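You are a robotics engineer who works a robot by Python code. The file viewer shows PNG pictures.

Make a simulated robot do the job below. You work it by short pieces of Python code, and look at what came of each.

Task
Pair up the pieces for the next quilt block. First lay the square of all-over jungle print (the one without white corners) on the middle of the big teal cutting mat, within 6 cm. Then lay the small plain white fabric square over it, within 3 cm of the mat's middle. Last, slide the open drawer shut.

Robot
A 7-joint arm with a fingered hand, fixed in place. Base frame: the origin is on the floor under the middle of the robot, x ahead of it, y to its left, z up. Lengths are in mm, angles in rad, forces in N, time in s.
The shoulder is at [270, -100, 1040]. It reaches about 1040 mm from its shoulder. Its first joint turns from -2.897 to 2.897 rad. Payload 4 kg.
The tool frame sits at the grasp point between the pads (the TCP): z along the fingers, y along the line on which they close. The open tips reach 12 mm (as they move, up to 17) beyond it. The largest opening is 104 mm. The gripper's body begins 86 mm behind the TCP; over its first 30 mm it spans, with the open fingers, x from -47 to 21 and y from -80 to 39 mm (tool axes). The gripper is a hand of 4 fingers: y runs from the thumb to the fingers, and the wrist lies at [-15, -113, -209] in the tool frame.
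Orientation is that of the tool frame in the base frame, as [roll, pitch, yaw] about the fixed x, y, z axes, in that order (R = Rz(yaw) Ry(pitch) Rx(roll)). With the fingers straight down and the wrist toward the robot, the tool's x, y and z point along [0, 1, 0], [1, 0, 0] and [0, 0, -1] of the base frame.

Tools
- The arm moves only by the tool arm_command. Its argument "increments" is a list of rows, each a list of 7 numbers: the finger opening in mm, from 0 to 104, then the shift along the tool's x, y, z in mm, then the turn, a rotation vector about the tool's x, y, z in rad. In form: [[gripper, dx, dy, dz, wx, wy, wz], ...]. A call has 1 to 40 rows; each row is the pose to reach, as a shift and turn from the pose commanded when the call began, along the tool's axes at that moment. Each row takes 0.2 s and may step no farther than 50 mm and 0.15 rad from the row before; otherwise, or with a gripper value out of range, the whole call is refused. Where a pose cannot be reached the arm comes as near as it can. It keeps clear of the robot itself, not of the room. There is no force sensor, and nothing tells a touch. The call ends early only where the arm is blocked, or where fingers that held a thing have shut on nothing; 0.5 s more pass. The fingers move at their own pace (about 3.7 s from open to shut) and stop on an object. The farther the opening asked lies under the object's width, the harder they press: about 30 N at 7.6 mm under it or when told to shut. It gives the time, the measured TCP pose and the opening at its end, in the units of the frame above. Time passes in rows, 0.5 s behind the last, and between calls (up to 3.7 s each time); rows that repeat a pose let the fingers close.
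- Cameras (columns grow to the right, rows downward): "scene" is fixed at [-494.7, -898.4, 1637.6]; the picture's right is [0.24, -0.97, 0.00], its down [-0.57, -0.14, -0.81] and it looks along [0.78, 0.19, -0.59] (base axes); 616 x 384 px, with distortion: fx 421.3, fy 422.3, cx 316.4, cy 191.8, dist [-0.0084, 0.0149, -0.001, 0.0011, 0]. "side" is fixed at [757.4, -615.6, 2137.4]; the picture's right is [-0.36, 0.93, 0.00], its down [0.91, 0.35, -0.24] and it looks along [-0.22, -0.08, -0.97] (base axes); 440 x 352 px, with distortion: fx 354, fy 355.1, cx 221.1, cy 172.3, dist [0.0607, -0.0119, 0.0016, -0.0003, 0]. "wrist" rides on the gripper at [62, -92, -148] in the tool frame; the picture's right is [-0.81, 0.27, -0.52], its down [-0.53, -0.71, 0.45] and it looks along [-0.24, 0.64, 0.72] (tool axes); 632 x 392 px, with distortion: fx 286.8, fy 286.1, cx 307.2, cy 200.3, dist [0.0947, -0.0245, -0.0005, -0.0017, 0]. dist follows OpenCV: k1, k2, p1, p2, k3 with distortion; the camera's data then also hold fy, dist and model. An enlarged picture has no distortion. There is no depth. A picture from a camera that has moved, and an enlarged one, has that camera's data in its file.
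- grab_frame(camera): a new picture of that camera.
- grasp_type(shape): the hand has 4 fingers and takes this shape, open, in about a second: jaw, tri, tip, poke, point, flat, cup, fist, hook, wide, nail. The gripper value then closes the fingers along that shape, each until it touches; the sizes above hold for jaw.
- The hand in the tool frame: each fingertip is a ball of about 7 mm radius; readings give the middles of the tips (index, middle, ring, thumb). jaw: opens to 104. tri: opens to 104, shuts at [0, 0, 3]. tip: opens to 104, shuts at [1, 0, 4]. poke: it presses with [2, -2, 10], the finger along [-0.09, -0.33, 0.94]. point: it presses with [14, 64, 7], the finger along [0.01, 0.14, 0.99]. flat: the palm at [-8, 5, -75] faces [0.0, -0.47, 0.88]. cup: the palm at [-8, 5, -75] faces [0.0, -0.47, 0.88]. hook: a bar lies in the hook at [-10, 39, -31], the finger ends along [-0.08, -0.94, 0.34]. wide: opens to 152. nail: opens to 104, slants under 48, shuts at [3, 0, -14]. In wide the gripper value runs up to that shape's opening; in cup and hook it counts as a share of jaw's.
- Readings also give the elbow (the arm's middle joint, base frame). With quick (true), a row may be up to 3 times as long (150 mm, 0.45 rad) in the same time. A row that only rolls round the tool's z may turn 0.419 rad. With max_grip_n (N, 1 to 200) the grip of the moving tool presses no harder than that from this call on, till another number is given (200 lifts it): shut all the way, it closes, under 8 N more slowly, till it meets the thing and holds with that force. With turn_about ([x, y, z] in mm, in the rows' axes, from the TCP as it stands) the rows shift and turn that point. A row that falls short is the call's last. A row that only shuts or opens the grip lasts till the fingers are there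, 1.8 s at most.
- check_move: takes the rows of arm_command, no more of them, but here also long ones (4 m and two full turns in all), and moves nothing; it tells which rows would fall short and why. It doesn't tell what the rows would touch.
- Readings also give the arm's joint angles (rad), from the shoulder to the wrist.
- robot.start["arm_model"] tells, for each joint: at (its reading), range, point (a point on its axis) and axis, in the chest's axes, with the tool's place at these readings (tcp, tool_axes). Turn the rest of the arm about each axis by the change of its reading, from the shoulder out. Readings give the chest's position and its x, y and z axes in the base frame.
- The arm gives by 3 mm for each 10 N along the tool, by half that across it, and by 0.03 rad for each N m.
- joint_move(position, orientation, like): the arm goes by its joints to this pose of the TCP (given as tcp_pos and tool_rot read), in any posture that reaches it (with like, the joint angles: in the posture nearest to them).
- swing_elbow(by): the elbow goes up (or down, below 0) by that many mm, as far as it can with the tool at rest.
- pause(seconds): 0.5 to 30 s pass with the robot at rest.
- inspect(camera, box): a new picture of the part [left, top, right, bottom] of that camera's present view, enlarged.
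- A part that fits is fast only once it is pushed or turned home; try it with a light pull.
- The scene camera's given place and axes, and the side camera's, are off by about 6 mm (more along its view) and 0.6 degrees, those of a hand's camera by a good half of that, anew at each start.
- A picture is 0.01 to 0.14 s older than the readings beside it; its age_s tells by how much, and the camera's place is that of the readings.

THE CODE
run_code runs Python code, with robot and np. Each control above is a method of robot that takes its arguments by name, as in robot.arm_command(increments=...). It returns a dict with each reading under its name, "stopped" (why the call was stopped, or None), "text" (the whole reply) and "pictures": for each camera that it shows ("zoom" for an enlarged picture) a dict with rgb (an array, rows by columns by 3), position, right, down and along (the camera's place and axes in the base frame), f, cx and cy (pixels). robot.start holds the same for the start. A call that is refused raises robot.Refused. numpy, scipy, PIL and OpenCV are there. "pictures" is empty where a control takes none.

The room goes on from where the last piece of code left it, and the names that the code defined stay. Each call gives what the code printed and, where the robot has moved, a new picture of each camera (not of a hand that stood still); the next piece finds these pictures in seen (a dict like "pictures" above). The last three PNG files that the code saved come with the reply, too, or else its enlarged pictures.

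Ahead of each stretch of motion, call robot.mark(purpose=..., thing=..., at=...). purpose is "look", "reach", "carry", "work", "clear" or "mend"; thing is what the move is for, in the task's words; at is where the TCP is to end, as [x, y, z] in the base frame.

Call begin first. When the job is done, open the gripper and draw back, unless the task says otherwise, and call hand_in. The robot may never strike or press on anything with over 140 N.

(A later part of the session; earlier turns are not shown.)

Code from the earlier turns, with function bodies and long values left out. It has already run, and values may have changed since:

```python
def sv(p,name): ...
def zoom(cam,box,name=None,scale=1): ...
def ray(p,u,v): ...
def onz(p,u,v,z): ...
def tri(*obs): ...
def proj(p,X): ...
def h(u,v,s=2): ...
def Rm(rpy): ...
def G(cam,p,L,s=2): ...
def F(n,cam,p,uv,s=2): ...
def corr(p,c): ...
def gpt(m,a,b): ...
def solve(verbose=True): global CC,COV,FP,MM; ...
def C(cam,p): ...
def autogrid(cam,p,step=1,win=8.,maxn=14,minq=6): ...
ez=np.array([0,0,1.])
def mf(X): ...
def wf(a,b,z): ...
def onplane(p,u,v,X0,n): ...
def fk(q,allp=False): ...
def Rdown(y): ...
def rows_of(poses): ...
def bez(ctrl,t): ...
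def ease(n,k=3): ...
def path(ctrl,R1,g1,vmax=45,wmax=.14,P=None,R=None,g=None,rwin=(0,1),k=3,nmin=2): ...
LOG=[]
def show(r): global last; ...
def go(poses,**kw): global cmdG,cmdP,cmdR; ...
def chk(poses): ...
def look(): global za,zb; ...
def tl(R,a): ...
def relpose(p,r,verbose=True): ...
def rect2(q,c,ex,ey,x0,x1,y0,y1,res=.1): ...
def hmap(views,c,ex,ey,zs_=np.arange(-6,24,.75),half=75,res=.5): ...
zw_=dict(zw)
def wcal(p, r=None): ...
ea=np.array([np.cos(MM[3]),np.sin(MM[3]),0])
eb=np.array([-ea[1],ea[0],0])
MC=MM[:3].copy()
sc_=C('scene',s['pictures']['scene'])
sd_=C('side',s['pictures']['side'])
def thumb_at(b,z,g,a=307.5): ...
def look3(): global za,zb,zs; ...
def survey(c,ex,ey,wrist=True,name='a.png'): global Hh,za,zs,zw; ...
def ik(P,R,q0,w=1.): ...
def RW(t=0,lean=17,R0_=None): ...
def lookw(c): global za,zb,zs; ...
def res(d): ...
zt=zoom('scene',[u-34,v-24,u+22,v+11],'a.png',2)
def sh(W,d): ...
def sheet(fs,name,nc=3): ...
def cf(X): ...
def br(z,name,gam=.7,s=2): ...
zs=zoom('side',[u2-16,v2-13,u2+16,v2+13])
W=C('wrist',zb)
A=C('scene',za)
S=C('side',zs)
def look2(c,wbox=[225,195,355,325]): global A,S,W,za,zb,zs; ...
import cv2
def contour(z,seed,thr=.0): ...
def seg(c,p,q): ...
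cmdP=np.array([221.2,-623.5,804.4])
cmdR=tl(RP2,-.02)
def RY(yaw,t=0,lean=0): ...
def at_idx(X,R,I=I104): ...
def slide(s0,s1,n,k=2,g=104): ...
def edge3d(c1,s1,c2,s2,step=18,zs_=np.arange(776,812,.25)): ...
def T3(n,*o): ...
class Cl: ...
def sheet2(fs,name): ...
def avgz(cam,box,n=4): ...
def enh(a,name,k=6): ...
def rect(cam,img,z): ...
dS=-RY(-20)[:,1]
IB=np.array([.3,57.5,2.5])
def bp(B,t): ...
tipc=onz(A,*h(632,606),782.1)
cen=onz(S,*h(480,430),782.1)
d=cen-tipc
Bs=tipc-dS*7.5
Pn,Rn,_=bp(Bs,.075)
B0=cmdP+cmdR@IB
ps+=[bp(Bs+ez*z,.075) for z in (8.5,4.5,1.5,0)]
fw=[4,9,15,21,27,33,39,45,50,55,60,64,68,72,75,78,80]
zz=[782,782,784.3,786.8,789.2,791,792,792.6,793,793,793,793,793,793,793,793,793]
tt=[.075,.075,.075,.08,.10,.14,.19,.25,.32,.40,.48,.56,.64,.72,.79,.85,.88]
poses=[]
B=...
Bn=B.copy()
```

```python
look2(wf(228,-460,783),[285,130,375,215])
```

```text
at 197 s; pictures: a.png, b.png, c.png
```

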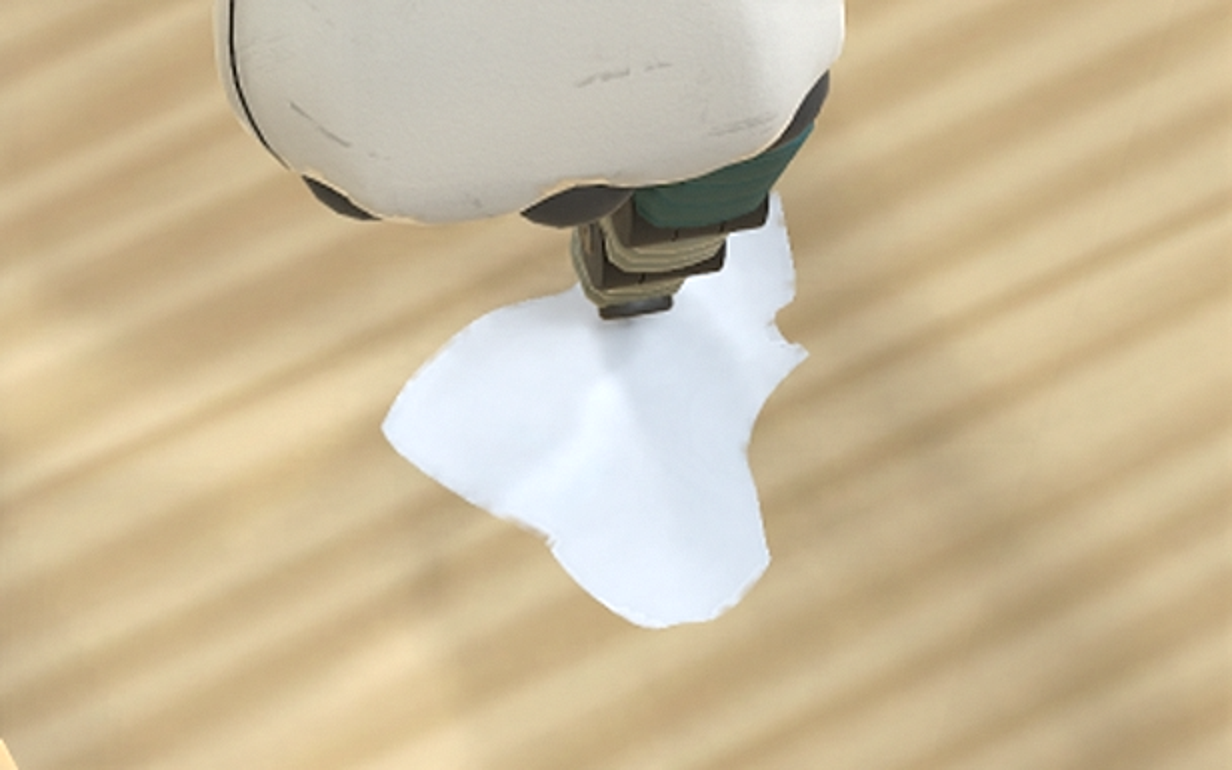

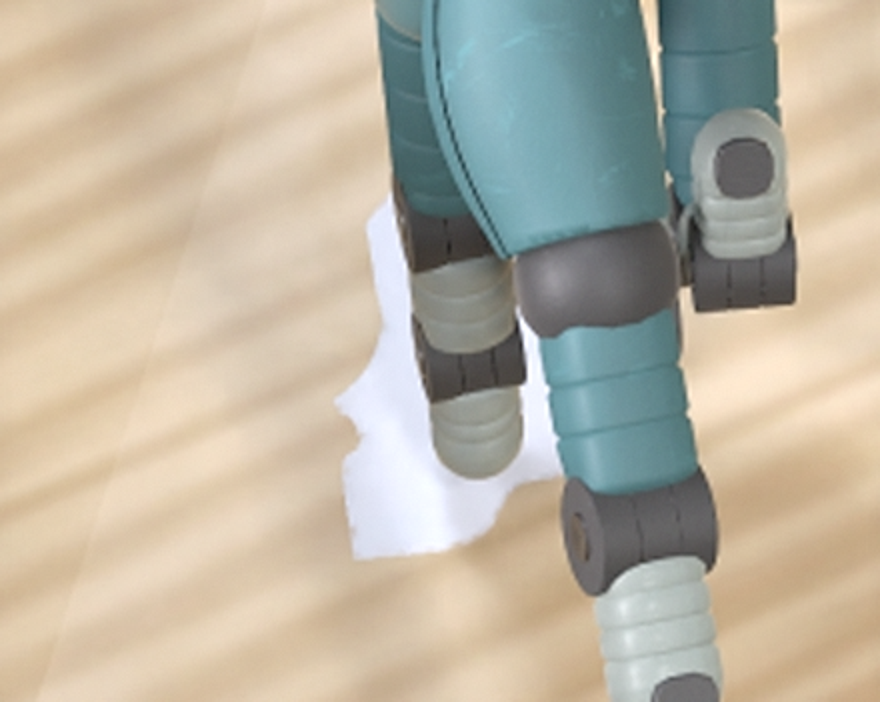

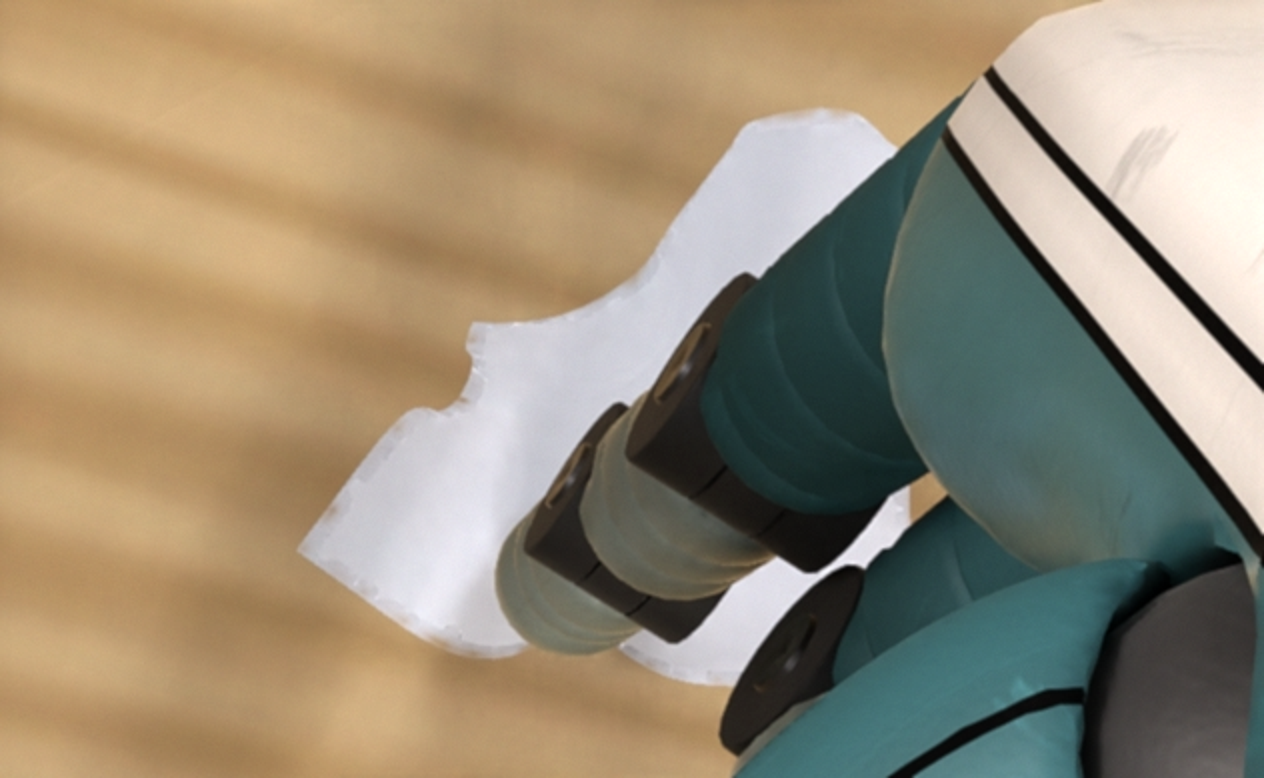

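```python
for i,(P0,R0,G0,r_) in enumerate(LOG):
    P=np.array(r_['tcp_pos']);R=Rm(r_['tool_rot']);T_=np.array(r_['fingertips'])
    w=[mf(P+R@t) for t in T_]
    print(i,'t',r_['time_s'],r_['shape'],'G',round(float(G0),1),'gap',r_['finger_gap'],'dz',round(P[2]-P0[2],1),'zax',round(np.degrees(np.arccos(-R[2,2]))),'idx',w[0].round(1),'th',w[3].round(1),'tool',T_[0],T_[3],(r_['stopped'] or '')[:20])
```

```text
337.3 -202.8  922.6] th [ 338.6 -211.3  924.8] tool [6.2 4.2 4.9] [-1.  -0.5  2.5] 
9 t 23.3 jaw G 0.0 gap 0.3 dz 2.5 zax 3 idx [ 338.1 -204.   952.5] th [ 337.9 -213.5  953.8] tool [6.2 4.2 4.9] [-0.7 -2.3  3.3] 
10 t 26.2 jaw G 32.0 gap 32.2 dz 1.9 zax 1 idx [ 330.6 -196.7  932.3] th [ 357.2 -235.   934.7] tool [ 5.9 23.6  4.7] [ -0.1 -22.7   1.5] 
11 t 27.8 jaw G 47.0 gap 49.5 dz 4.4 zax 2 idx [ 324.8 -190.   926.1] th [ 359.6 -244.9  925.4] tool [ 5.5 30.2  4.1] [  0.3 -34.6   3.1] 
12 t 29.3 jaw G 59.0 gap 61.2 dz 3.2 zax 0 idx [ 318.2 -176.8  921.9] th [ 360.8 -243.1  923.6] tool [ 5.9 41.1  4.3] [ -1.1 -37.4   3. ] 
13 t 31.0 jaw G 45.0 gap 43.9 dz 1.1 zax 0 idx [ 322.4 -185.5  952.7] th [ 354.7 -234.1  953.5] tool [ 6.  30.2  3.5] [  0.1 -27.9   2.9] 
14 t 35.0 tip G 22.0 gap 22.1 dz 2.2 zax 0 idx [ 356.5 -192.3  940.3] th [ 366.5 -228.2  942.3] tool [-0.1 17.9  4.4] [ -0.4 -19.3   2.4] 
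15 t 37.0 tip G 14.0 gap 12.8 dz 1.1 zax 1 idx [ 359.9 -195.4  925.7] th [ 367.3 -222.2  926.5] tool [-0.1 12.9  4.4] [ -0.3 -14.9   3. ] 
16 t 38.1 tip G 0.0 gap 0.0 dz 1.0 zax 1 idx [ 360.4 -203.6  925.5] th [ 365.3 -214.8  925.4] tool [1.5 4.8 4.3] [-0.3 -7.3  4.1] 
17 t 40.0 tip G 0.0 gap 0.0 dz 2.5 zax 1 idx [ 359.6 -202.2  944.2] th [ 366.6 -212.8  945.9] tool [2.3 6.  5.1] [-1.7 -6.   3.2] 
18 t 43.2 tip G 0.0 gap 0.0 dz 1.3 zax 2 idx [ 324.5 -256.   922.3] th [ 327.6 -265.2  923.7] tool [1.4 7.2 5. ] [-1.7 -2.   3.3] 
19 t 45.0 tip G 0.0 gap 0.0 dz 2.5 zax 2 idx [ 323.1 -296.2  923.5] th [ 326.1 -307.   926. ] tool [1.4 7.2 5. ] [-1.6 -3.5  2.2] 
20 t 50.9 tip G 0.0 gap 0.0 dz 2.4 zax 2 idx [ 323.  -310.1  922.4] th [ 327.2 -319.5  922.3] tool [2.6 4.3 4.1] [-1.6 -5.1  4. ] 
21 t 53.4 tip G 40.0 gap 38.9 dz 0.6 zax 45 idx [ 305.2 -312.   941.8] th [ 304.9 -351.   903.9] tool [-0.3 26.7  3.7] [  0.  -27.7   3. ] 
22 t 55.6 tip G 18.0 gap 23.4 dz 3.1 zax 45 idx [ 306.2 -295.3  947.2] th [ 306.8 -319.7  924. ] tool [ 0.9 17.   3.4] [  0.3 -16.7   2.6] 
23 t 57.3 tip G 0.0 gap 7.3 dz 1.8 zax 45 idx [ 306.4 -305.   933.6] th [ 307.1 -315.4  923.7] tool [1.6 7.5 2.9] [ 0.9 -6.8  2.5] 
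24 t 59.2 tip G 0.0 gap 3.4 dz 1.0 zax 45 idx [ 306.  -334.7  931.5] th [ 306.7 -344.4  923.1] tool [1.3 5.8 3. ] [ 0.6 -7.   2.1] 
25 t 60.6 tip G 0.0 gap 3.4 dz 1.8 zax 45 idx [ 305.6 -367.8  953.3] th [ 306.3 -377.5  944.9] tool [1.3 5.8 3. ] [ 0.6 -7.   2.1] 
26 t 69.3 tip G 0.0 gap 3.4 dz 1.2 zax 35 idx [  -1.4   99.2 1077.1] th [  -0.7   88.2 1070.5] tool [1.3 5.8 3. ] [ 0.6 -7.   2.1] 
27 t 72.3 tip G 0.0 gap 3.4 dz 2.0 zax 35 idx [ -3.   13.7 994.9] th [ -2.3   2.8 988.2] tool [1.3 5.8 3. ] [ 0.6 -7.   2.1] 
28 t 81.3 tip G 0.0 gap 3.4 dz 2.4 zax 35 idx [  8.4 -55.4 938.3] th [  9.1 -66.4 931.7] tool [1.3 5.8 3. ] [ 0.6 -7.   2.1] 
29 t 88.5 tip G 24.0 gap 21.9 dz 0.9 zax 12 idx [  6.  -53.5 975.6] th [  5.5 -91.4 969.1] tool [ 0.2 17.9  4. ] [  0.5 -20.5   2.8] 
30 t 91.8 tip G 24.0 gap 21.9 dz -1.4 zax 0 idx [  4.1   8.1 965.6] th [ 34.7 -15.1 966.8] tool [ 0.2 17.9  4. ] [  0.5 -20.5   2.8] 
31 t 93.3 tip G 24.0 gap 22.5 dz 3.6 zax 0 idx [  4.4   7.6 924.4] th [ 35.8 -14.2 925.6] tool [ 0.2 17.9  4. ] [ -1.  -20.3   2.8] 
32 t 94.4 tip G 32.0 gap 35.0 dz 2.9 zax 0 idx [ -0.6  11.  924.5] th [ 37.1 -18.2 924.1] tool [-0.1 23.   3.1] [  0.8 -24.6   3.3] 
33 t 98.3 tip G 32.0 gap 33.1 dz 0.1 zax 0 idx [ 10.8  27.7 971.6] th [ 48.7  -2.1 971. ] tool [-0.3 23.5  3.4] [  1.  -24.7   3.8] 
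34 t 103.4 tip G 28.0 gap 26.1 dz 0.7 zax 17 idx [ 181.9 -393.5  813.8] th [ 146.  -413.6  815.8] tool [-0.4 20.5  3.4] [ -0.4 -20.7   4. ] 
35 t 104.5 tip G 28.0 gap 31.2 dz -0.2 zax 17 idx [ 182.3 -393.6  789.8] th [ 144.2 -414.4  793.8] tool [ 0.1 20.8  4.4] [ -0.1 -22.7   3.1] 
36 t 106.4 tip G 28.0 gap 30.3 dz 1.4 zax 17 idx [ 184.1 -462.4  790.6] th [ 146.1 -483.2  794.5] tool [ 0.1 20.8  4.4] [ -0.1 -22.7   3.1] 
37 t 108.6 tip G 28.0 gap 31.1 dz 4.6 zax 17 idx [ 184.2 -401.4  792.5] th [ 144.6 -422.6  795.1] tool [-0.7 22.2  3.5] [ -0.1 -22.7   3.1] 
38 t 110.7 tip G 38.0 gap 38.2 dz 2.0 zax 0 idx [ 218.2 -411.4  797.4] th [ 166.8 -418.7  798.3] tool [ 0.1 26.   4.1] [  0.1 -25.9   3.2] 
39 t 112.9 tip G 31.0 gap 30.1 dz 4.9 zax 0 idx [ 219.2 -412.3  791.1] th [ 165.3 -420.2  791.1] tool [-0.6 25.2  4.3] [ -0.8 -29.3   4.3] stopped in row 6: th
40 t 114.5 tip G 28.0 gap 28.9 dz 0.9 zax 0 idx [ 198.5 -408.8  790.6] th [ 159.8 -423.7  791. ] tool [ 0.3 21.2  3.7] [ -0.2 -20.3   3.3] 
41 t 115.6 tip G 21.0 gap 24.2 dz 1.6 zax 0 idx [ 199.1 -408.7  790.2] th [ 162.9 -420.8  790.5] tool [-0.6 19.8  4.1] [  0.6 -18.4   3.6] 
42 t 116.5 tip G 12.0 gap 18.9 dz 0.3 zax 0 idx [ 192.3 -410.2  789.3] th [ 167.6 -419.7  790.8] tool [ 1.  14.   3.6] [  0.6 -12.5   2.1] 
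43 t 118.2 tip G 0.0 gap 9.9 dz -0.5 zax 1 idx [ 182.2 -411.9  789.3] th [ 171.8 -417.7  790.8] tool [2.1 6.1 2.4] [ 0.3 -5.7  0.7] 
44 t 119.5 tip G 0.0 gap 0.2 dz -5.3 zax 1 idx [ 185.  -413.8  800.7] th [ 174.  -418.2  801.7] tool [0.5 6.5 4.2] [ 0.2 -5.4  3. ] stopped in row 5: th
45 t 124.2 tip G 104.0 gap 98.5 dz 1.2 zax 3 idx [ 187.2 -397.3  789.2] th [  69.  -406.3  796.6] tool [ 0.2 58.1  1.7] [  0.  -60.6   1. ] 
46 t 126.2 tip G 104.0 gap 90.4 dz 1.4 zax 5 idx [ 186.5 -430.1  787.6] th [  70.8 -421.   796.5] tool [-0.3 55.8  3.4] [  0.  -60.6   1. ] 
47 t 135.4 tip G 104.0 gap 90.8 dz 2.6 zax 6 idx [ 211.2 -492.4  787.8] th [ 103.7 -501.7  797.3] tool [-0.3 47.6  5.2] [  0.  -60.6   1. ] 
48 t 141.2 tip G 104.0 gap 90.3 dz 3.1 zax 6 idx [ 212.  -512.2  788.1] th [ 100.1 -521.8  794. ] tool [-0.1 51.8  4.4] [  0.  -60.6   1. ] 
49 t 152.0 tip G 104.0 gap 61.8 dz 4.5 zax 4 idx [ 329.9 -502.   788.8] th [ 238.5 -486.5  797.7] tool [ 0.8 32.4  5.7] [  0.  -60.6   1. ] 
50 t 157.4 tip G 104.0 gap 92.7 dz -0.9 zax 4 idx [ 276.3 -469.5  802.3] th [ 158.9 -450.2  810.6] tool [ 0.9 58.7  2. ] [  0.  -60.6   1. ] 
51 t 161.6 nail G 104.0 gap 93.2 dz -1.0 zax 4 idx [ 275.2 -470.5  802.4] th [ 159.  -450.2  810.5] tool [-0.1 57.7  1.9] [  0.  -60.6   1. ] 
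52 t 165.7 nail G 28.0 gap 27.6 dz -0.8 zax 0 idx [ 278.8 -465.2  809.9] th [ 237.8 -451.7  812.5] tool [  2.3  20.7 -12.6] [  1.6 -22.5 -15.4] 
53 t 166.9 nail G 28.0 gap 27.6 dz -1.3 zax 0 idx [ 278.2 -466.4  788.7] th [ 237.2 -452.8  791.3] tool [  2.3  20.7 -12.6] [  1.6 -22.5 -15.4] 
54 t 170.0 nail G 0.0 gap 0.0 dz 0.5 zax 0 idx [ 261.6 -462.5  790.4] th [ 251.7 -461.3  790.7] tool [  3.6   3.3 -14.6] [  1.5  -6.4 -14.9] 
55 t 171.5 nail G 0.0 gap 0.0 dz 1.2 zax 0 idx [ 265.9 -459.5  812.9] th [ 254.1 -459.1  813.4] tool [  5.    4.8 -14.4] [  1.5  -6.4 -14.9] 
56 t 174.2 nail G 36.0 gap 36.8 dz 1.4 zax 11 idx [ 306.6 -490.5  789.2] th [ 259.  -476.6  801.2] tool [  1.8  25.3 -13.4] [  2.1 -25.7 -15.5] 
57 t 175.3 nail G 36.0 gap 36.0 dz 1.2 zax 11 idx [ 294.3 -486.7  788.3] th [ 246.6 -473.   800.2] tool [  1.8  25.3 -13.4] [  2.1 -25.7 -15.5] 
58 t 176.2 nail G 36.0 gap 35.7 dz 0.4 zax 11 idx [ 280.5 -483.6  796.3] th [ 233.8 -470.4  807.9] tool [  2.1  24.2 -13.6] [  2.1 -25.7 -15.5] 
59 t 179.9 nail G 104.0 gap 95.9 dz 4.3 zax 3 idx [ 300.4 -487.   787.7] th [ 187.7 -455.9  792.8] tool [ 0.  57.9  0.7] [ -0.1 -59.2   2.1] 
60 t 185.1 nail G 104.0 gap 98.6 dz 6.5 zax 4 idx [ 339.2 -495.9  788. ] th [ 225.4 -464.1  794.8] tool [-0.5 59.2  1.7] [ -0.1 -59.2   2.1] 
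61 t 186.4 nail G 104.0 gap 103.6 dz 2.1 zax 4 idx [ 319.7 -489.9  786. ] th [ 203.8 -457.1  793.2] tool [-0.6 61.5  1.4] [ -0.1 -59.2   2.1] 
62 t 187.5 nail G 104.0 gap 97.3 dz 0.4 zax 5 idx [ 291.4 -479.9  793.9] th [ 180.4 -449.8  804.4] tool [ 1.1 56.2  3.3] [ -0.1 -59.2   2.1] 
63 t 190.6 nail G 104.0 gap 100.1 dz 0.9 zax 56 idx [ 264.8 -469.   796.7] th [ 205.  -454.3  891.9] tool [ 1.4 54.2  3.6] [ -0.1 -59.2   2.1] 
64 t 193.4 nail G 104.0 gap 104.2 dz 3.3 zax 4 idx [ 291.4 -481.3  787. ] th [ 176.8 -449.5  793.7] tool [-0.4 59.9  1.4] [ -0.1 -59.2   2.1] 
65 t 197.3 nail G 104.0 gap 104.2 dz 0.6 zax 50 idx [ 216.2 -452.6  791.9] th [ 143.  -433.1  883.7] tool [ 0.5 59.9  2.4] [ -0.1 -59.2   2.1]
at 197 s; pictures: none, as the robot has not moved
```

```python
from PIL import Image, ImageDraw
names=['zw_sc','zw_sd','zd_sc','zd_sd','zd2_sc','zw1','zw1b','zc','zd','zw','zw_','ze','zt','zt2','zs2','zf_sc']
ims=[]
for n in names:
    v=globals()[n]
    rgb=v['rgb'] if 'rgb' in v else None
    if rgb is None: continue
    im=Image.fromarray(np.asarray(rgb).astype('uint8')).resize((400,270));ImageDraw.Draw(im).text((5,5),n,fill=(255,0,0));ims.append(im)
M=Image.new('RGB',(1600,1080))
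for i,im in enumerate(ims): M.paste(im,((i%4)*400,(i//4)*270))
M.save('a.png')
for i,(P0,R0,G0,r_) in enumerate(LOG[:10]):
    P=np.array(r_['tcp_pos']);R=Rm(r_['tool_rot']);T_=np.array(r_['fingertips'])
    w=[mf(P+R@t) for t in T_]
    print(i,'t',r_['time_s'],r_['shape'],'G',round(float(G0),1),'gap',r_['finger_gap'],'dz',round(P[2]-P0[2],1),'idx',w[0].round(1),'th',w[3].round(1),'tool',T_[0],T_[3],(r_['stopped'] or '')[:60])
for i in (39,44): print(LOG[i][3]['stopped'],LOG[i][0])
```

```text
0 t 0.9 tip G 104.0 gap 103.4 dz 0.2 idx [-189.1 -442.3 1101. ] th [-106.1 -524.3 1102.4] tool [ 0.  57.6  3. ] [ -0.5 -59.1   1.8] 
1 t 5.5 tip G 36.0 gap 33.8 dz 2.6 idx [ 370.  -189.2  959.4] th [ 329.6 -220.4  958.4] tool [-0.6 25.   3.4] [ -0.3 -26.    4.4] 
2 t 7.0 tip G 36.0 gap 37.3 dz 5.8 idx [ 375.  -185.8  925.1] th [ 334.4 -216.8  925.6] tool [-0.6 25.   3.4] [ -0.1 -26.1   2.9] 
3 t 10.4 tip G 0.0 gap 0.0 dz 6.8 idx [ 363.6 -191.8  924.3] th [ 354.4 -201.5  926.1] tool [ 0.7 10.9  4.7] [-1.3 -2.3  3.5] 
4 t 13.4 tip G 0.0 gap 0.0 dz 1.4 idx [ 344.3 -204.5  951.9] th [ 363.  -203.7  954.3] tool [ 4.4 -9.3 -0.3] [-6.5  5.8 -3.5] 
5 t 14.3 jaw G 104.0 gap 95.5 dz 1.1 idx [ 395.4 -159.6  944.3] th [ 308.9 -238.5  952.4] tool [ 8.3 58.9  3.3] [ -0.8 -58.1   1.5] 
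6 t 16.9 jaw G 44.0 gap 42.9 dz 1.8 idx [ 356.4 -187.4  930.2] th [ 316.1 -231.5  931.4] tool [ 5.8 29.5  4.2] [  0.8 -30.    3.2] 
7 t 18.6 jaw G 28.0 gap 25.2 dz 3.9 idx [ 350.  -193.9  923.3] th [ 329.3 -221.7  924.5] tool [ 6.2 19.3  4.1] [ -0.2 -14.7   1.5] 
8 t 21.7 jaw G 0.0 gap 0.3 dz 4.6 idx [ 337.3 -202.8  922.6] th [ 338.6 -211.3  924.8] tool [6.2 4.2 4.9] [-1.  -0.5  2.5] 
9 t 23.3 jaw G 0.0 gap 0.3 dz 2.5 idx [ 338.1 -204.   952.5] th [ 337.9 -213.5  953.8] tool [6.2 4.2 4.9] [-0.7 -2.3  3.3] 
stopped in row 6: the held thing left the tool; the commanded pose is now the measured one [ 210.96  -634.134  790.5  ]
stopped in row 5: the held thing left the tool; the commanded pose is now the measured one [ 221.297 -623.771  810.1  ]
at 197 s; pictures: a.png
```

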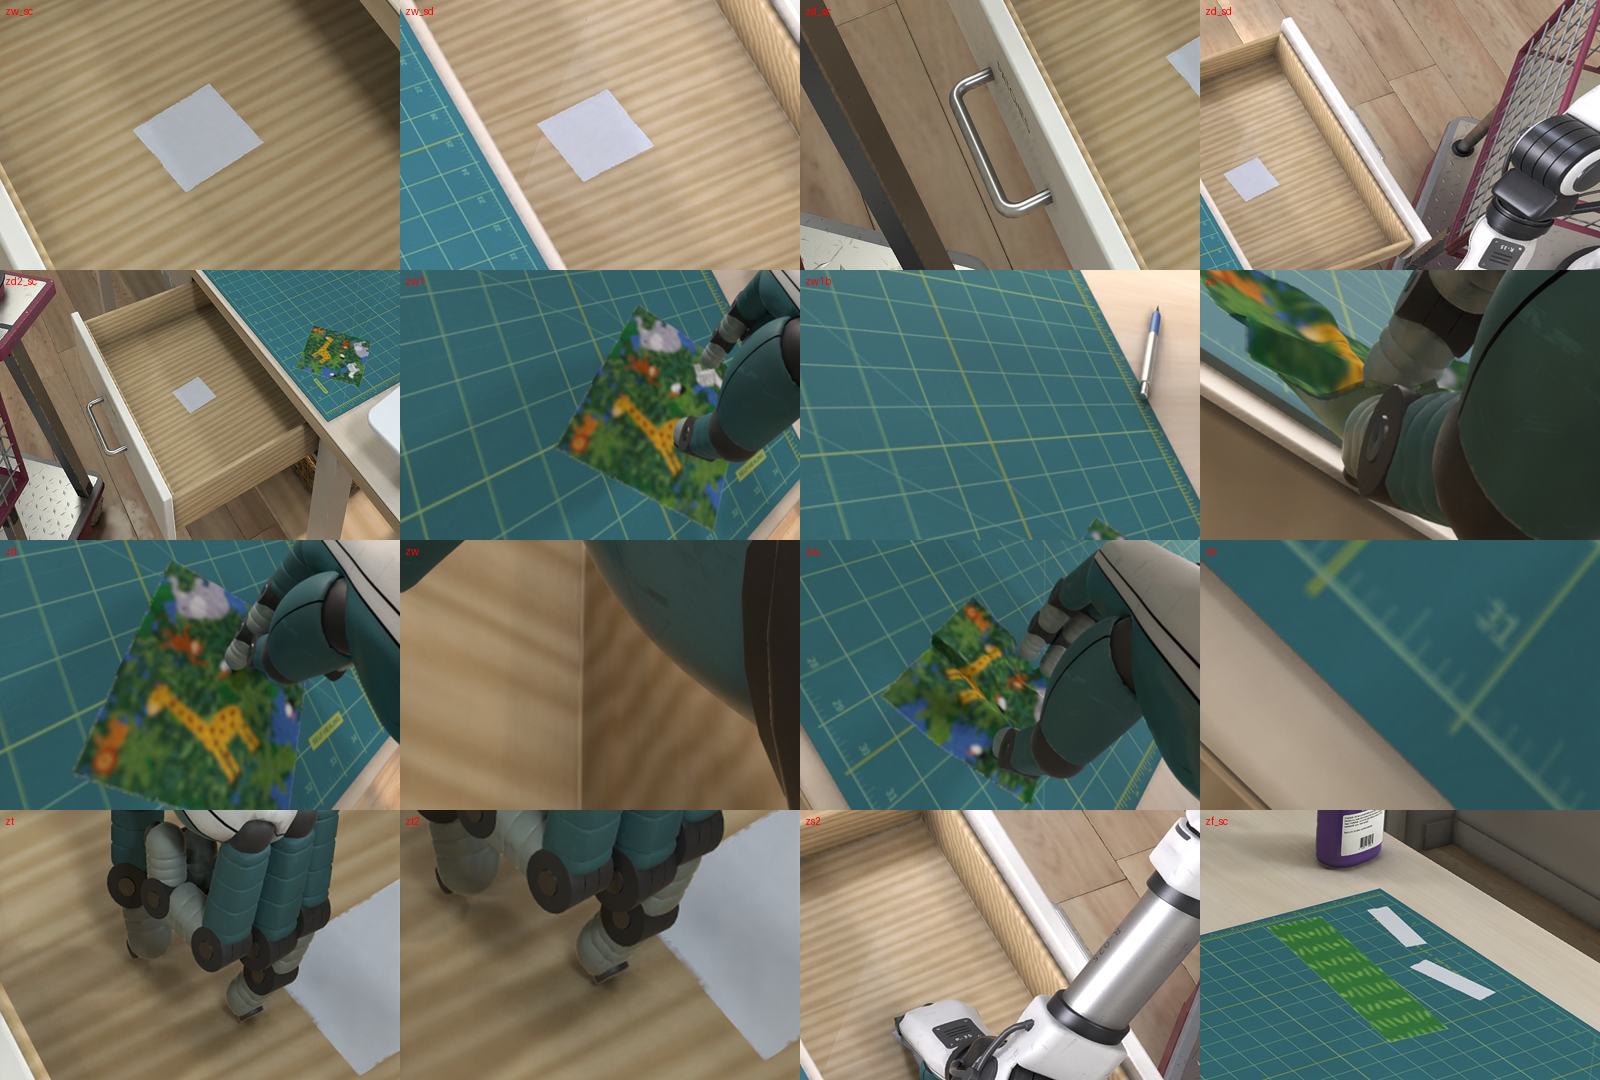

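```python
c=MC
u,v=proj(sc_,c)[0];u2,v2=proj(sd_,c)[0]
zj1=zoom('scene',[u-24,v-16,u+24,v+14]);br(zj1,'a.png',1.3)
zj2=zoom('side',[u2-20,v2-17,u2+20,v2+15]);br(zj2,'b.png',1.1)
Image.fromarray(np.asarray(zw_['rgb']).astype('uint8')).resize((1264,784),Image.LANCZOS).save('c.png')
```

```text
at 197 s; pictures: a.png, b.png, c.png
```

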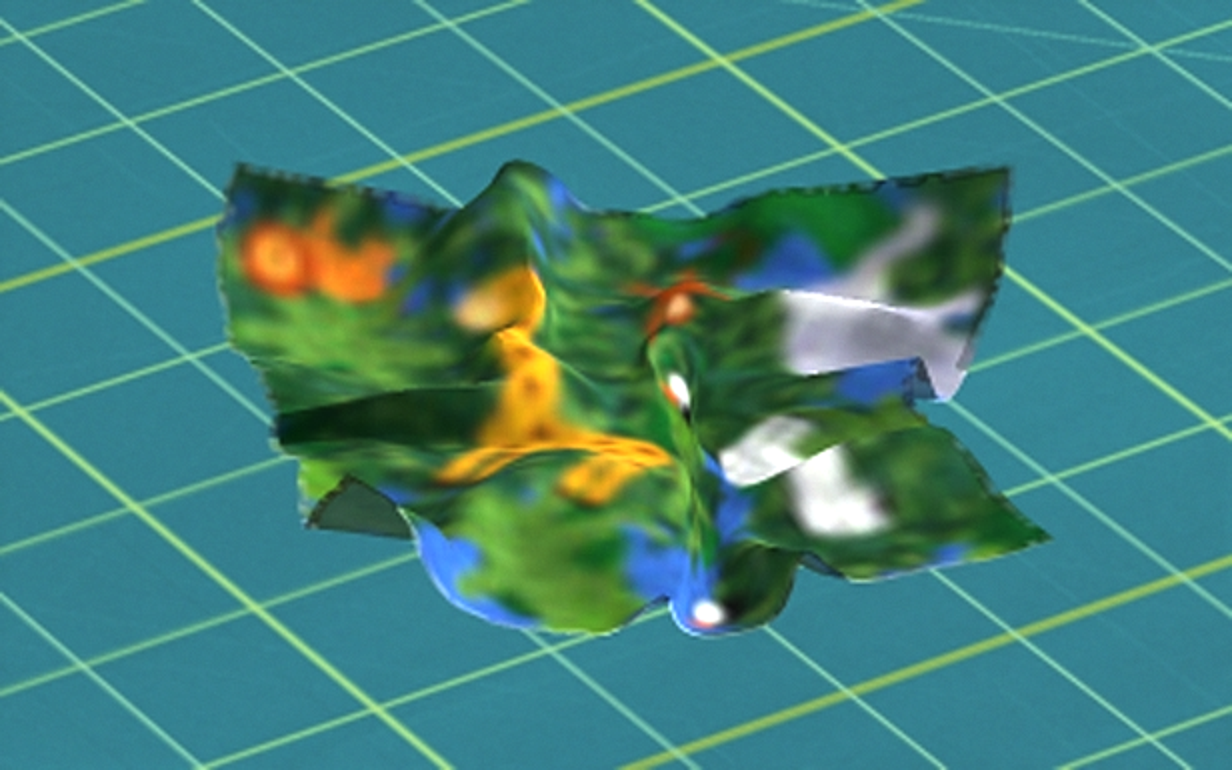

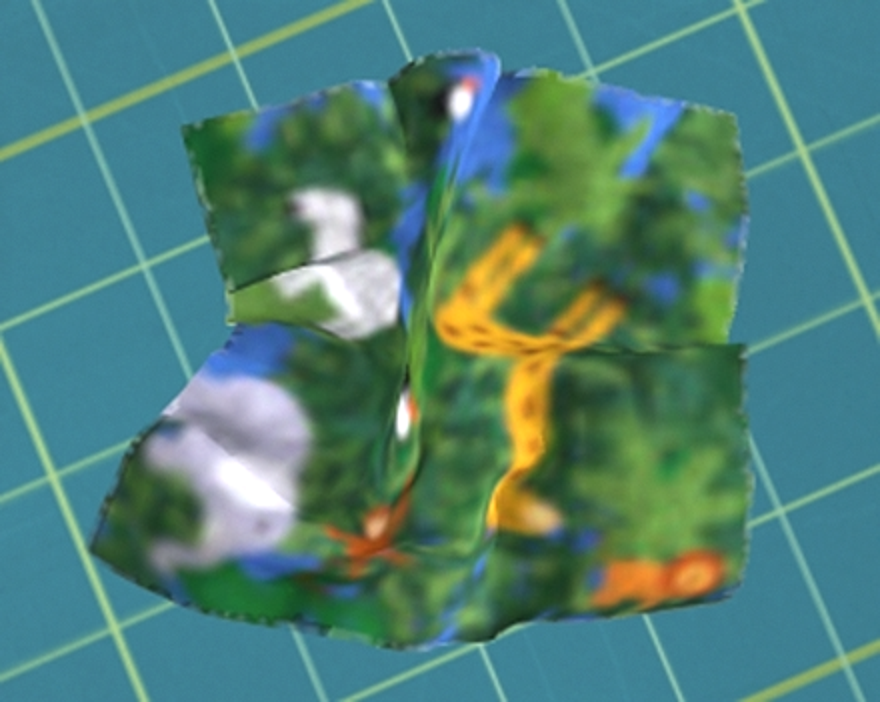

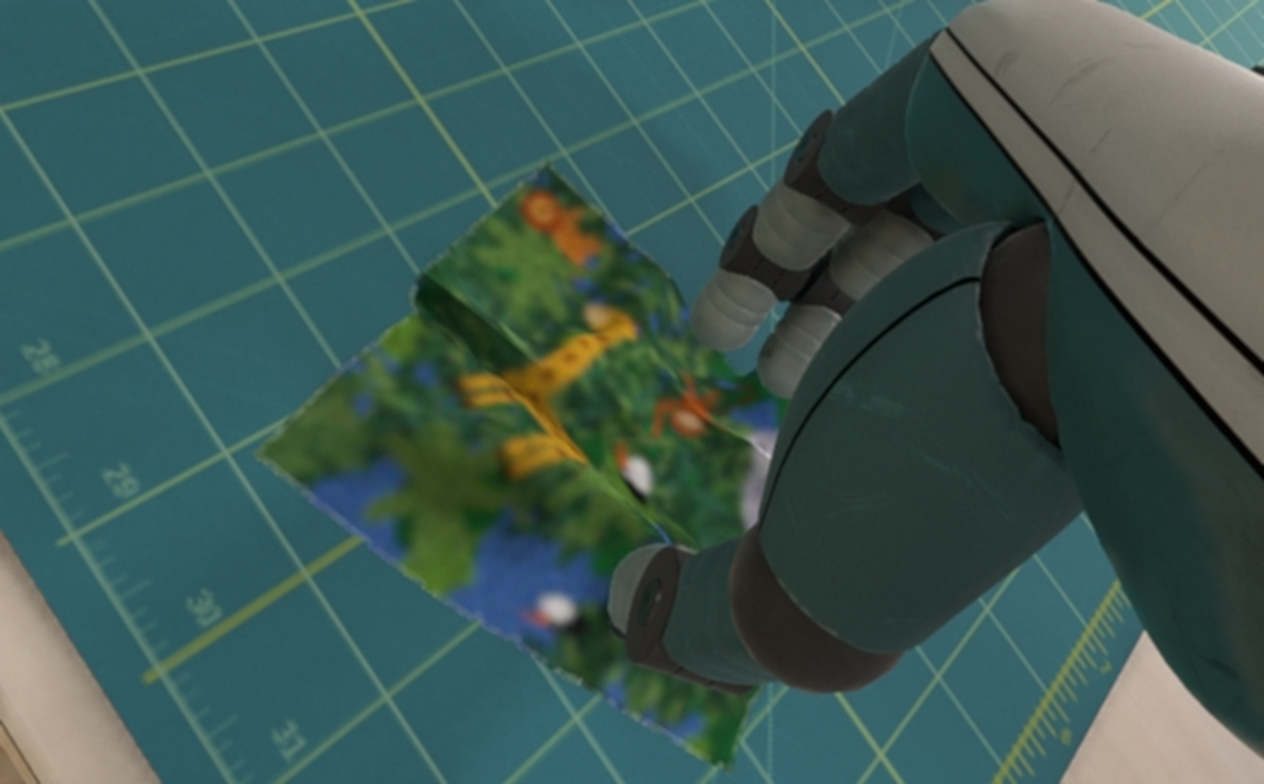

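```python
for n,p in dict(bot=(385,428),far1=(650,628),far2=(720,615),far3=(768,560),spike=(806,354),notchL=(550,540)).items():
    print(n,mf(onz(A,*h(*p),782.1)).round(1))
for n,p in dict(left=(354,558),spike=(336,403),n=(510,487)).items():
    print('S',n,mf(onz(S,*h(*p),782.1)).round(1))
for n,p in dict(left=(298,550),spike=(472,324),far3=(745,125),far2=(820,108),far1=(865,117)).items():
    print('W',n,mf(onz(W,*h(*p),782.1)).round(1))
```

```text
bot [ 216.1 -486.6  782.1]
far1 [ 257.2 -472.8  782.1]
far2 [ 259.6 -465.2  782.1]
far3 [ 255.5 -457.1  782.1]
spike [ 231.1 -440.   782.1]
notchL [ 240.3 -477.2  782.1]
S left [ 207.6 -432.   782.1]
S spike [ 231.2 -440.3  782.1]
S n [ 208.4 -458.4  782.1]
W left [ 208.5 -432.2  782.1]
W spike [ 232.4 -440.1  782.1]
W far3 [ 256.2 -456.8  782.1]
W far2 [ 259.8 -462.5  782.1]
W far1 [ 260.4 -466.6  782.1]
at 197 s; pictures: none, as the robot has not moved
```

```python
c=wf(230,-460,782);u,v=proj(sc_,c)[0]
z_,a_=avgz('scene',[u-17,v-11,u+17,v+11],10)
g=a_.mean(2).astype(np.float32);m=(a_[...,2]/a_[...,0]>.95)
g=cv2.GaussianBlur(g,(0,0),1.0);lo,hi=np.percentile(g[m&(g>np.percentile(g[m],30))],[1,99.9]);lo-=6
o=np.clip((g-lo)/(hi-lo),0,1)*255
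o=np.where(m[...,None],o[...,None],a_).astype(np.uint8)
Image.fromarray(o).resize((1232,768),Image.BICUBIC).save('a.png');print(lo,hi)
z2_,a2=avgz('wrist',[288,135,368,205],8)
g=a2.mean(2).astype(np.float32);m=(a2[...,2]/a2[...,0]>.95)&(g>90)
g=cv2.GaussianBlur(g,(0,0),.8);lo,hi=np.percentile(g[m],[3,99.9])
o=np.clip((g-lo)/(hi-lo),0,1)*255
o=np.where(m[...,None],o[...,None],a2).astype(np.uint8)
Image.fromarray(o).resize((1264,784),Image.BICUBIC).save('b.png');print(lo,hi)
```

```text
160.3633203125 189.0153068237305
code133:10: RuntimeWarning: divide by zero encountered in divide
  g=a2.mean(2).astype(np.float32);m=(a2[...,2]/a2[...,0]>.95)&(g>90)
136.31577560424805 172.90721614074712
at 197 s; pictures: a.png, b.png
```

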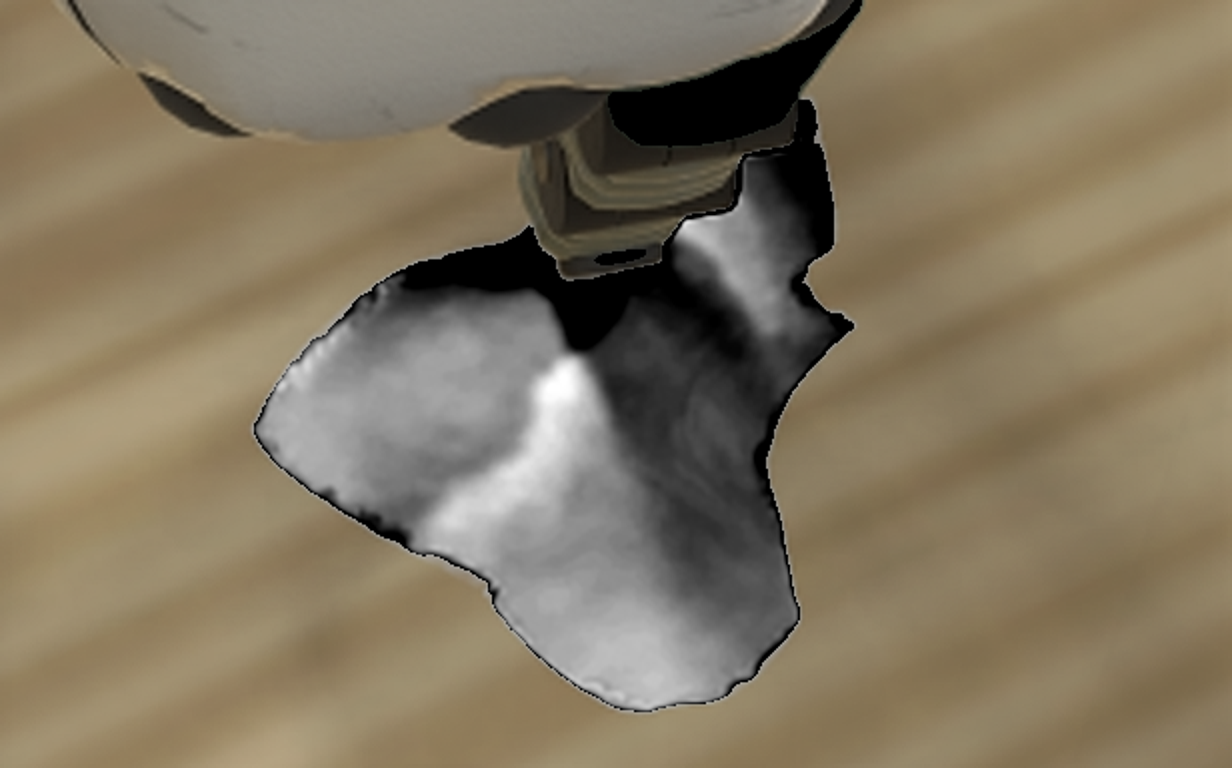

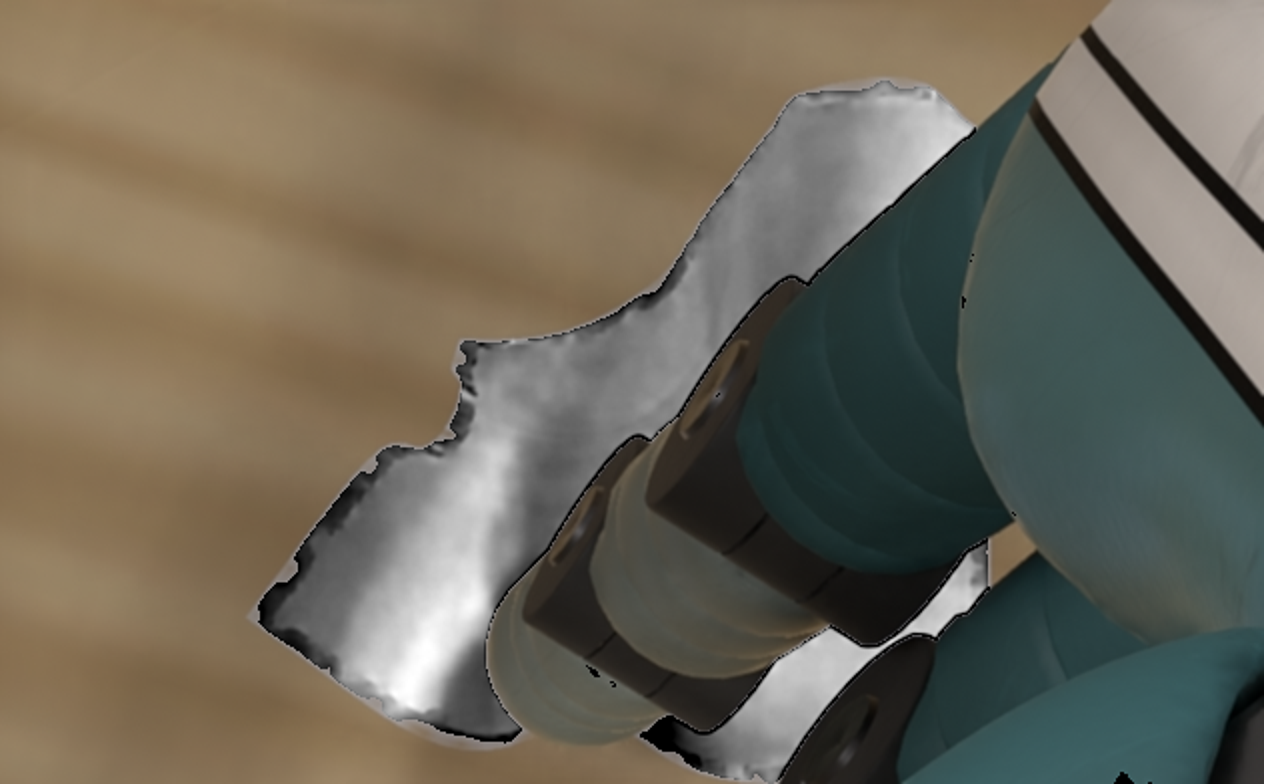

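```python
def RT(t,yaw=0,lean=-25): return RY(yaw,t,lean)
MB=np.array([-11,14.5,4.])
R1=RT(.38)
Ph=wf(229,-459,789)-R1@MB
print(mf(Ph),R1.T@[0,0,-1])
P1=Ph.copy();P1[2]=842
poses=path([P1],R1,104,vmax=30)
chk(poses)
robot.mark(purpose='reach',thing='small plain white fabric square',at=list(map(float,Ph)))
go(poses)
r=robot.grasp_type(shape='tri');cmdG=104;show(r)
P2=Ph+[0,0,12]
n=16;poses=[(P1+(P2-P1)*((i+1)/n)**1.5,R1,max(14,104-(i+1)*6)) for i in range(n)]
go(poses,max_grip_n=8)
look2(wf(228,-460,790),[250,170,390,310])
```

```text
[ 218.6 -450.7  802.1] [-0.392  0.371  0.842]
7 every row is in reach
fingertips at the last pose, as now bent (base frame): [[131.0, -666.0, 819.0], [142.0, -615.0, 880.0], [130.0, -600.0, 882.0], [209.0, -588.0, 863.0]]
time_s: 199.2
tcp_pos: [168.2, -626.6, 843.2]
tool_rot: [-2.727, -0.409, -0.953]
finger_gap: 104.2
shape: nail
fingertips: [[0.5, 59.9, 2.4], [-7.4, -4.2, -47.0], [-25.2, -6.3, -56.2], [-0.1, -59.2, 2.1]]
joint angles: [-0.349, -1.005, -1.953, 2.157, -1.698, 0.646, 2.046]
elbow: [-62.0, -262.8, 1256.5]
joints allow a turn about the tool's z of: [2.443, -3.142]
chest position: [271.1, -2.6, 1038.2]
chest axes: [[1.0, 0.0, -0.0008], [0.0, 1.0, 0.0018], [0.0008, -0.0018, 1.0]]
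stopped None cmd [ 169.  -626.9  842. ] err [-0.8  0.3  1.2] rot err [ 0.002  0.003 -0.008]
tips world [[130.6, -666.7, 819.2], [141.7, -615.3, 881.3], [128.6, -600.0, 882.7], [208.0, -587.5, 863.3]]
time_s: 200.1
tcp_pos: [168.3, -626.7, 843.2]
tool_rot: [-2.727, -0.409, -0.953]
finger_gap: 99.3
shape: tri
fingertips: [[7.6, 56.0, 4.3], [-8.0, 53.6, 4.1], [-25.2, -6.3, -56.2], [-0.1, -59.2, 2.1]]
joint angles: [-0.349, -1.005, -1.953, 2.155, -1.698, 0.646, 2.046]
elbow: [-62.0, -262.8, 1256.5]
chest position: [271.2, -2.6, 1038.2]
chest axes: [[1.0, 0.0, -0.0008], [0.0, 1.0, 0.0018], [0.0008, -0.0018, 1.0]]
stopped None cmd [ 169.  -626.9  842. ] err [-0.7  0.2  1.2] rot err [ 0.002  0.003 -0.008]
tips world [[138.1, -669.7, 821.9], [131.2, -656.4, 816.8], [128.7, -600.1, 882.7], [208.1, -587.6, 863.3]]
time_s: 204.2
tcp_pos: [168.9, -628.2, 814.1]
tool_rot: [-2.727, -0.409, -0.953]
finger_gap: 13.5
shape: tri
fingertips: [[9.5, 14.1, 4.4], [-9.3, 13.6, 2.6], [-25.0, -6.9, -54.5], [-0.5, -14.4, 2.8]]
joint angles: [-0.372, -1.059, -1.995, 2.155, -1.799, 0.649, 2.11]
elbow: [-70.8, -271.2, 1232.8]
joints allow a turn about the tool's z of: [2.443, -2.967]
chest position: [271.1, -2.6, 1038.2]
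chest axes: [[1.0, 0.0, -0.0008], [0.0, 1.0, 0.0019], [0.0008, -0.0019, 1.0]]
stopped None cmd [ 169.  -626.9  814.1] err [-0.1 -1.3  0. ] rot err [ 0.002  0.003 -0.008]
tips world [[167.1, -644.9, 809.0], [156.5, -630.4, 803.2], [130.7, -601.5, 852.5], [179.6, -618.5, 816.9]]
at 204 s; pictures: scene, wrist, side, a.png, b.png, c.png
```

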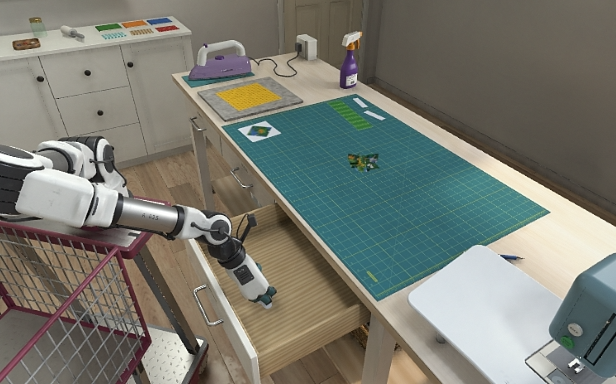

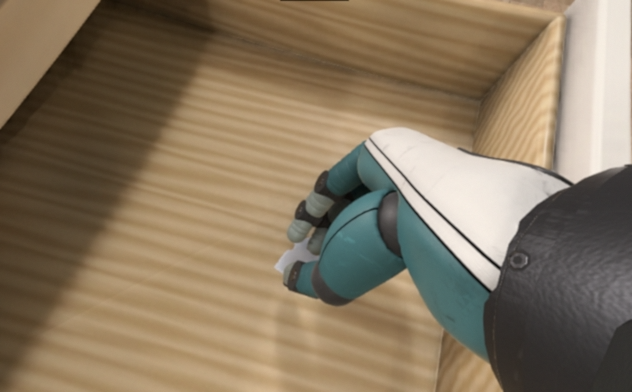

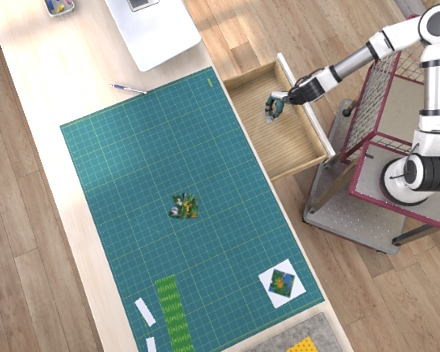

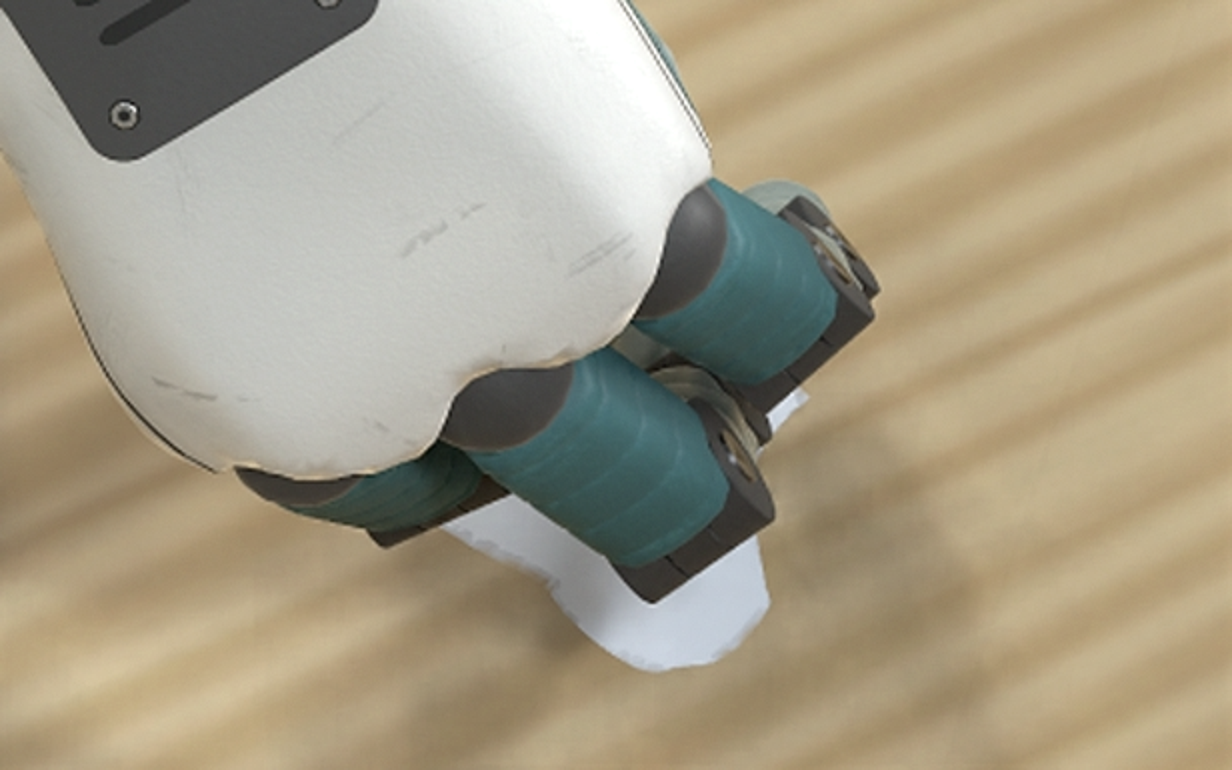

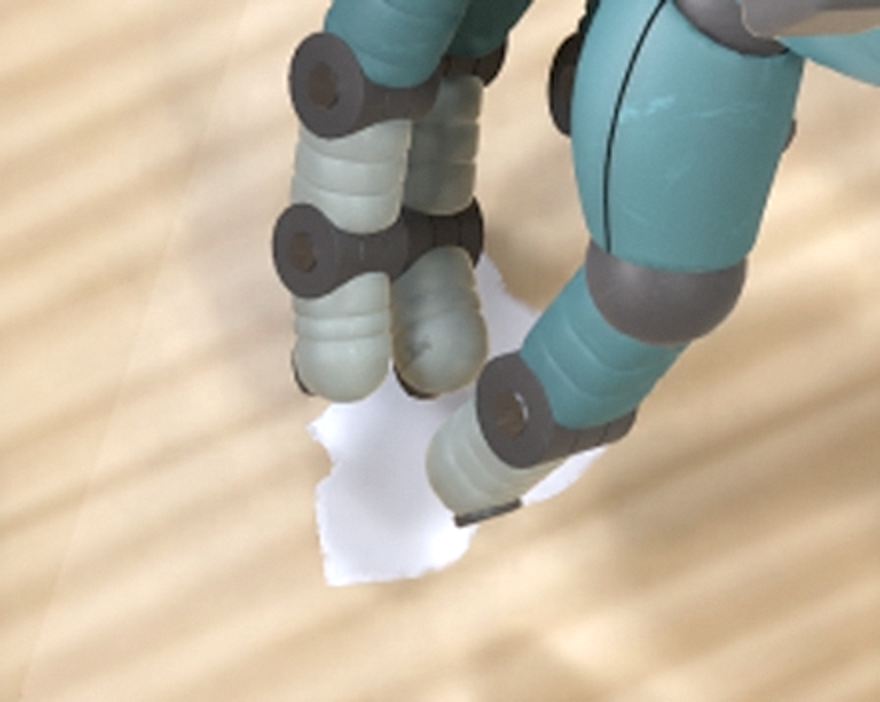

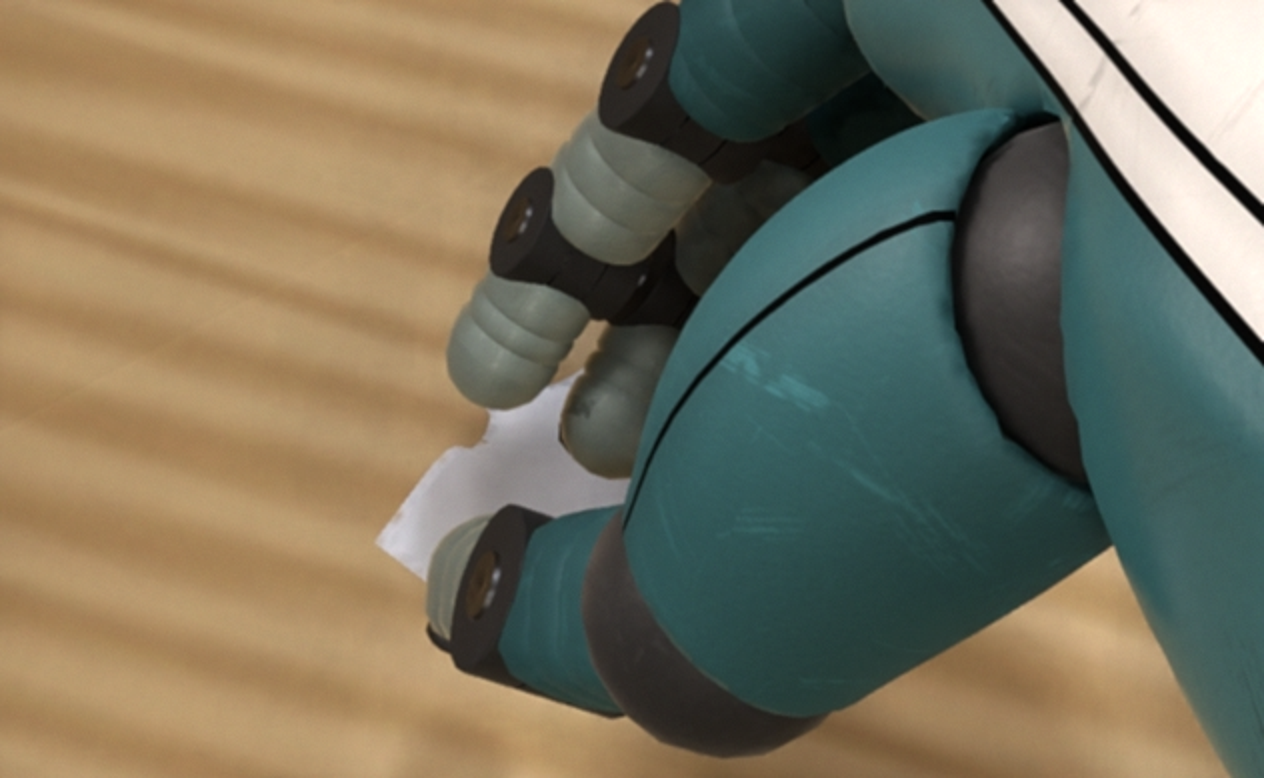

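```python
def tips():
    P=np.array(last['tcp_pos']);R=Rm(last['tool_rot']);return [P+R@np.array(t) for t in last['fingertips']]
Tm=tips()[1];u2,v2=proj(sd_,Tm)[0]
z_,a_=avgz('side',[u2-9,v2-7,u2+9,v2+8],6)
br(dict(rgb=a_),'a.png',.8,3)
z2_,a2=avgz('wrist',[280,215,335,262],6)
br(dict(rgb=a2),'b.png',.7,2)
Image.fromarray(np.asarray(zt['rgb']).astype('uint8')).resize((1232,768),Image.BICUBIC).save('c.png')
```

```text
at 204 s; pictures: a.png, b.png, c.png
```

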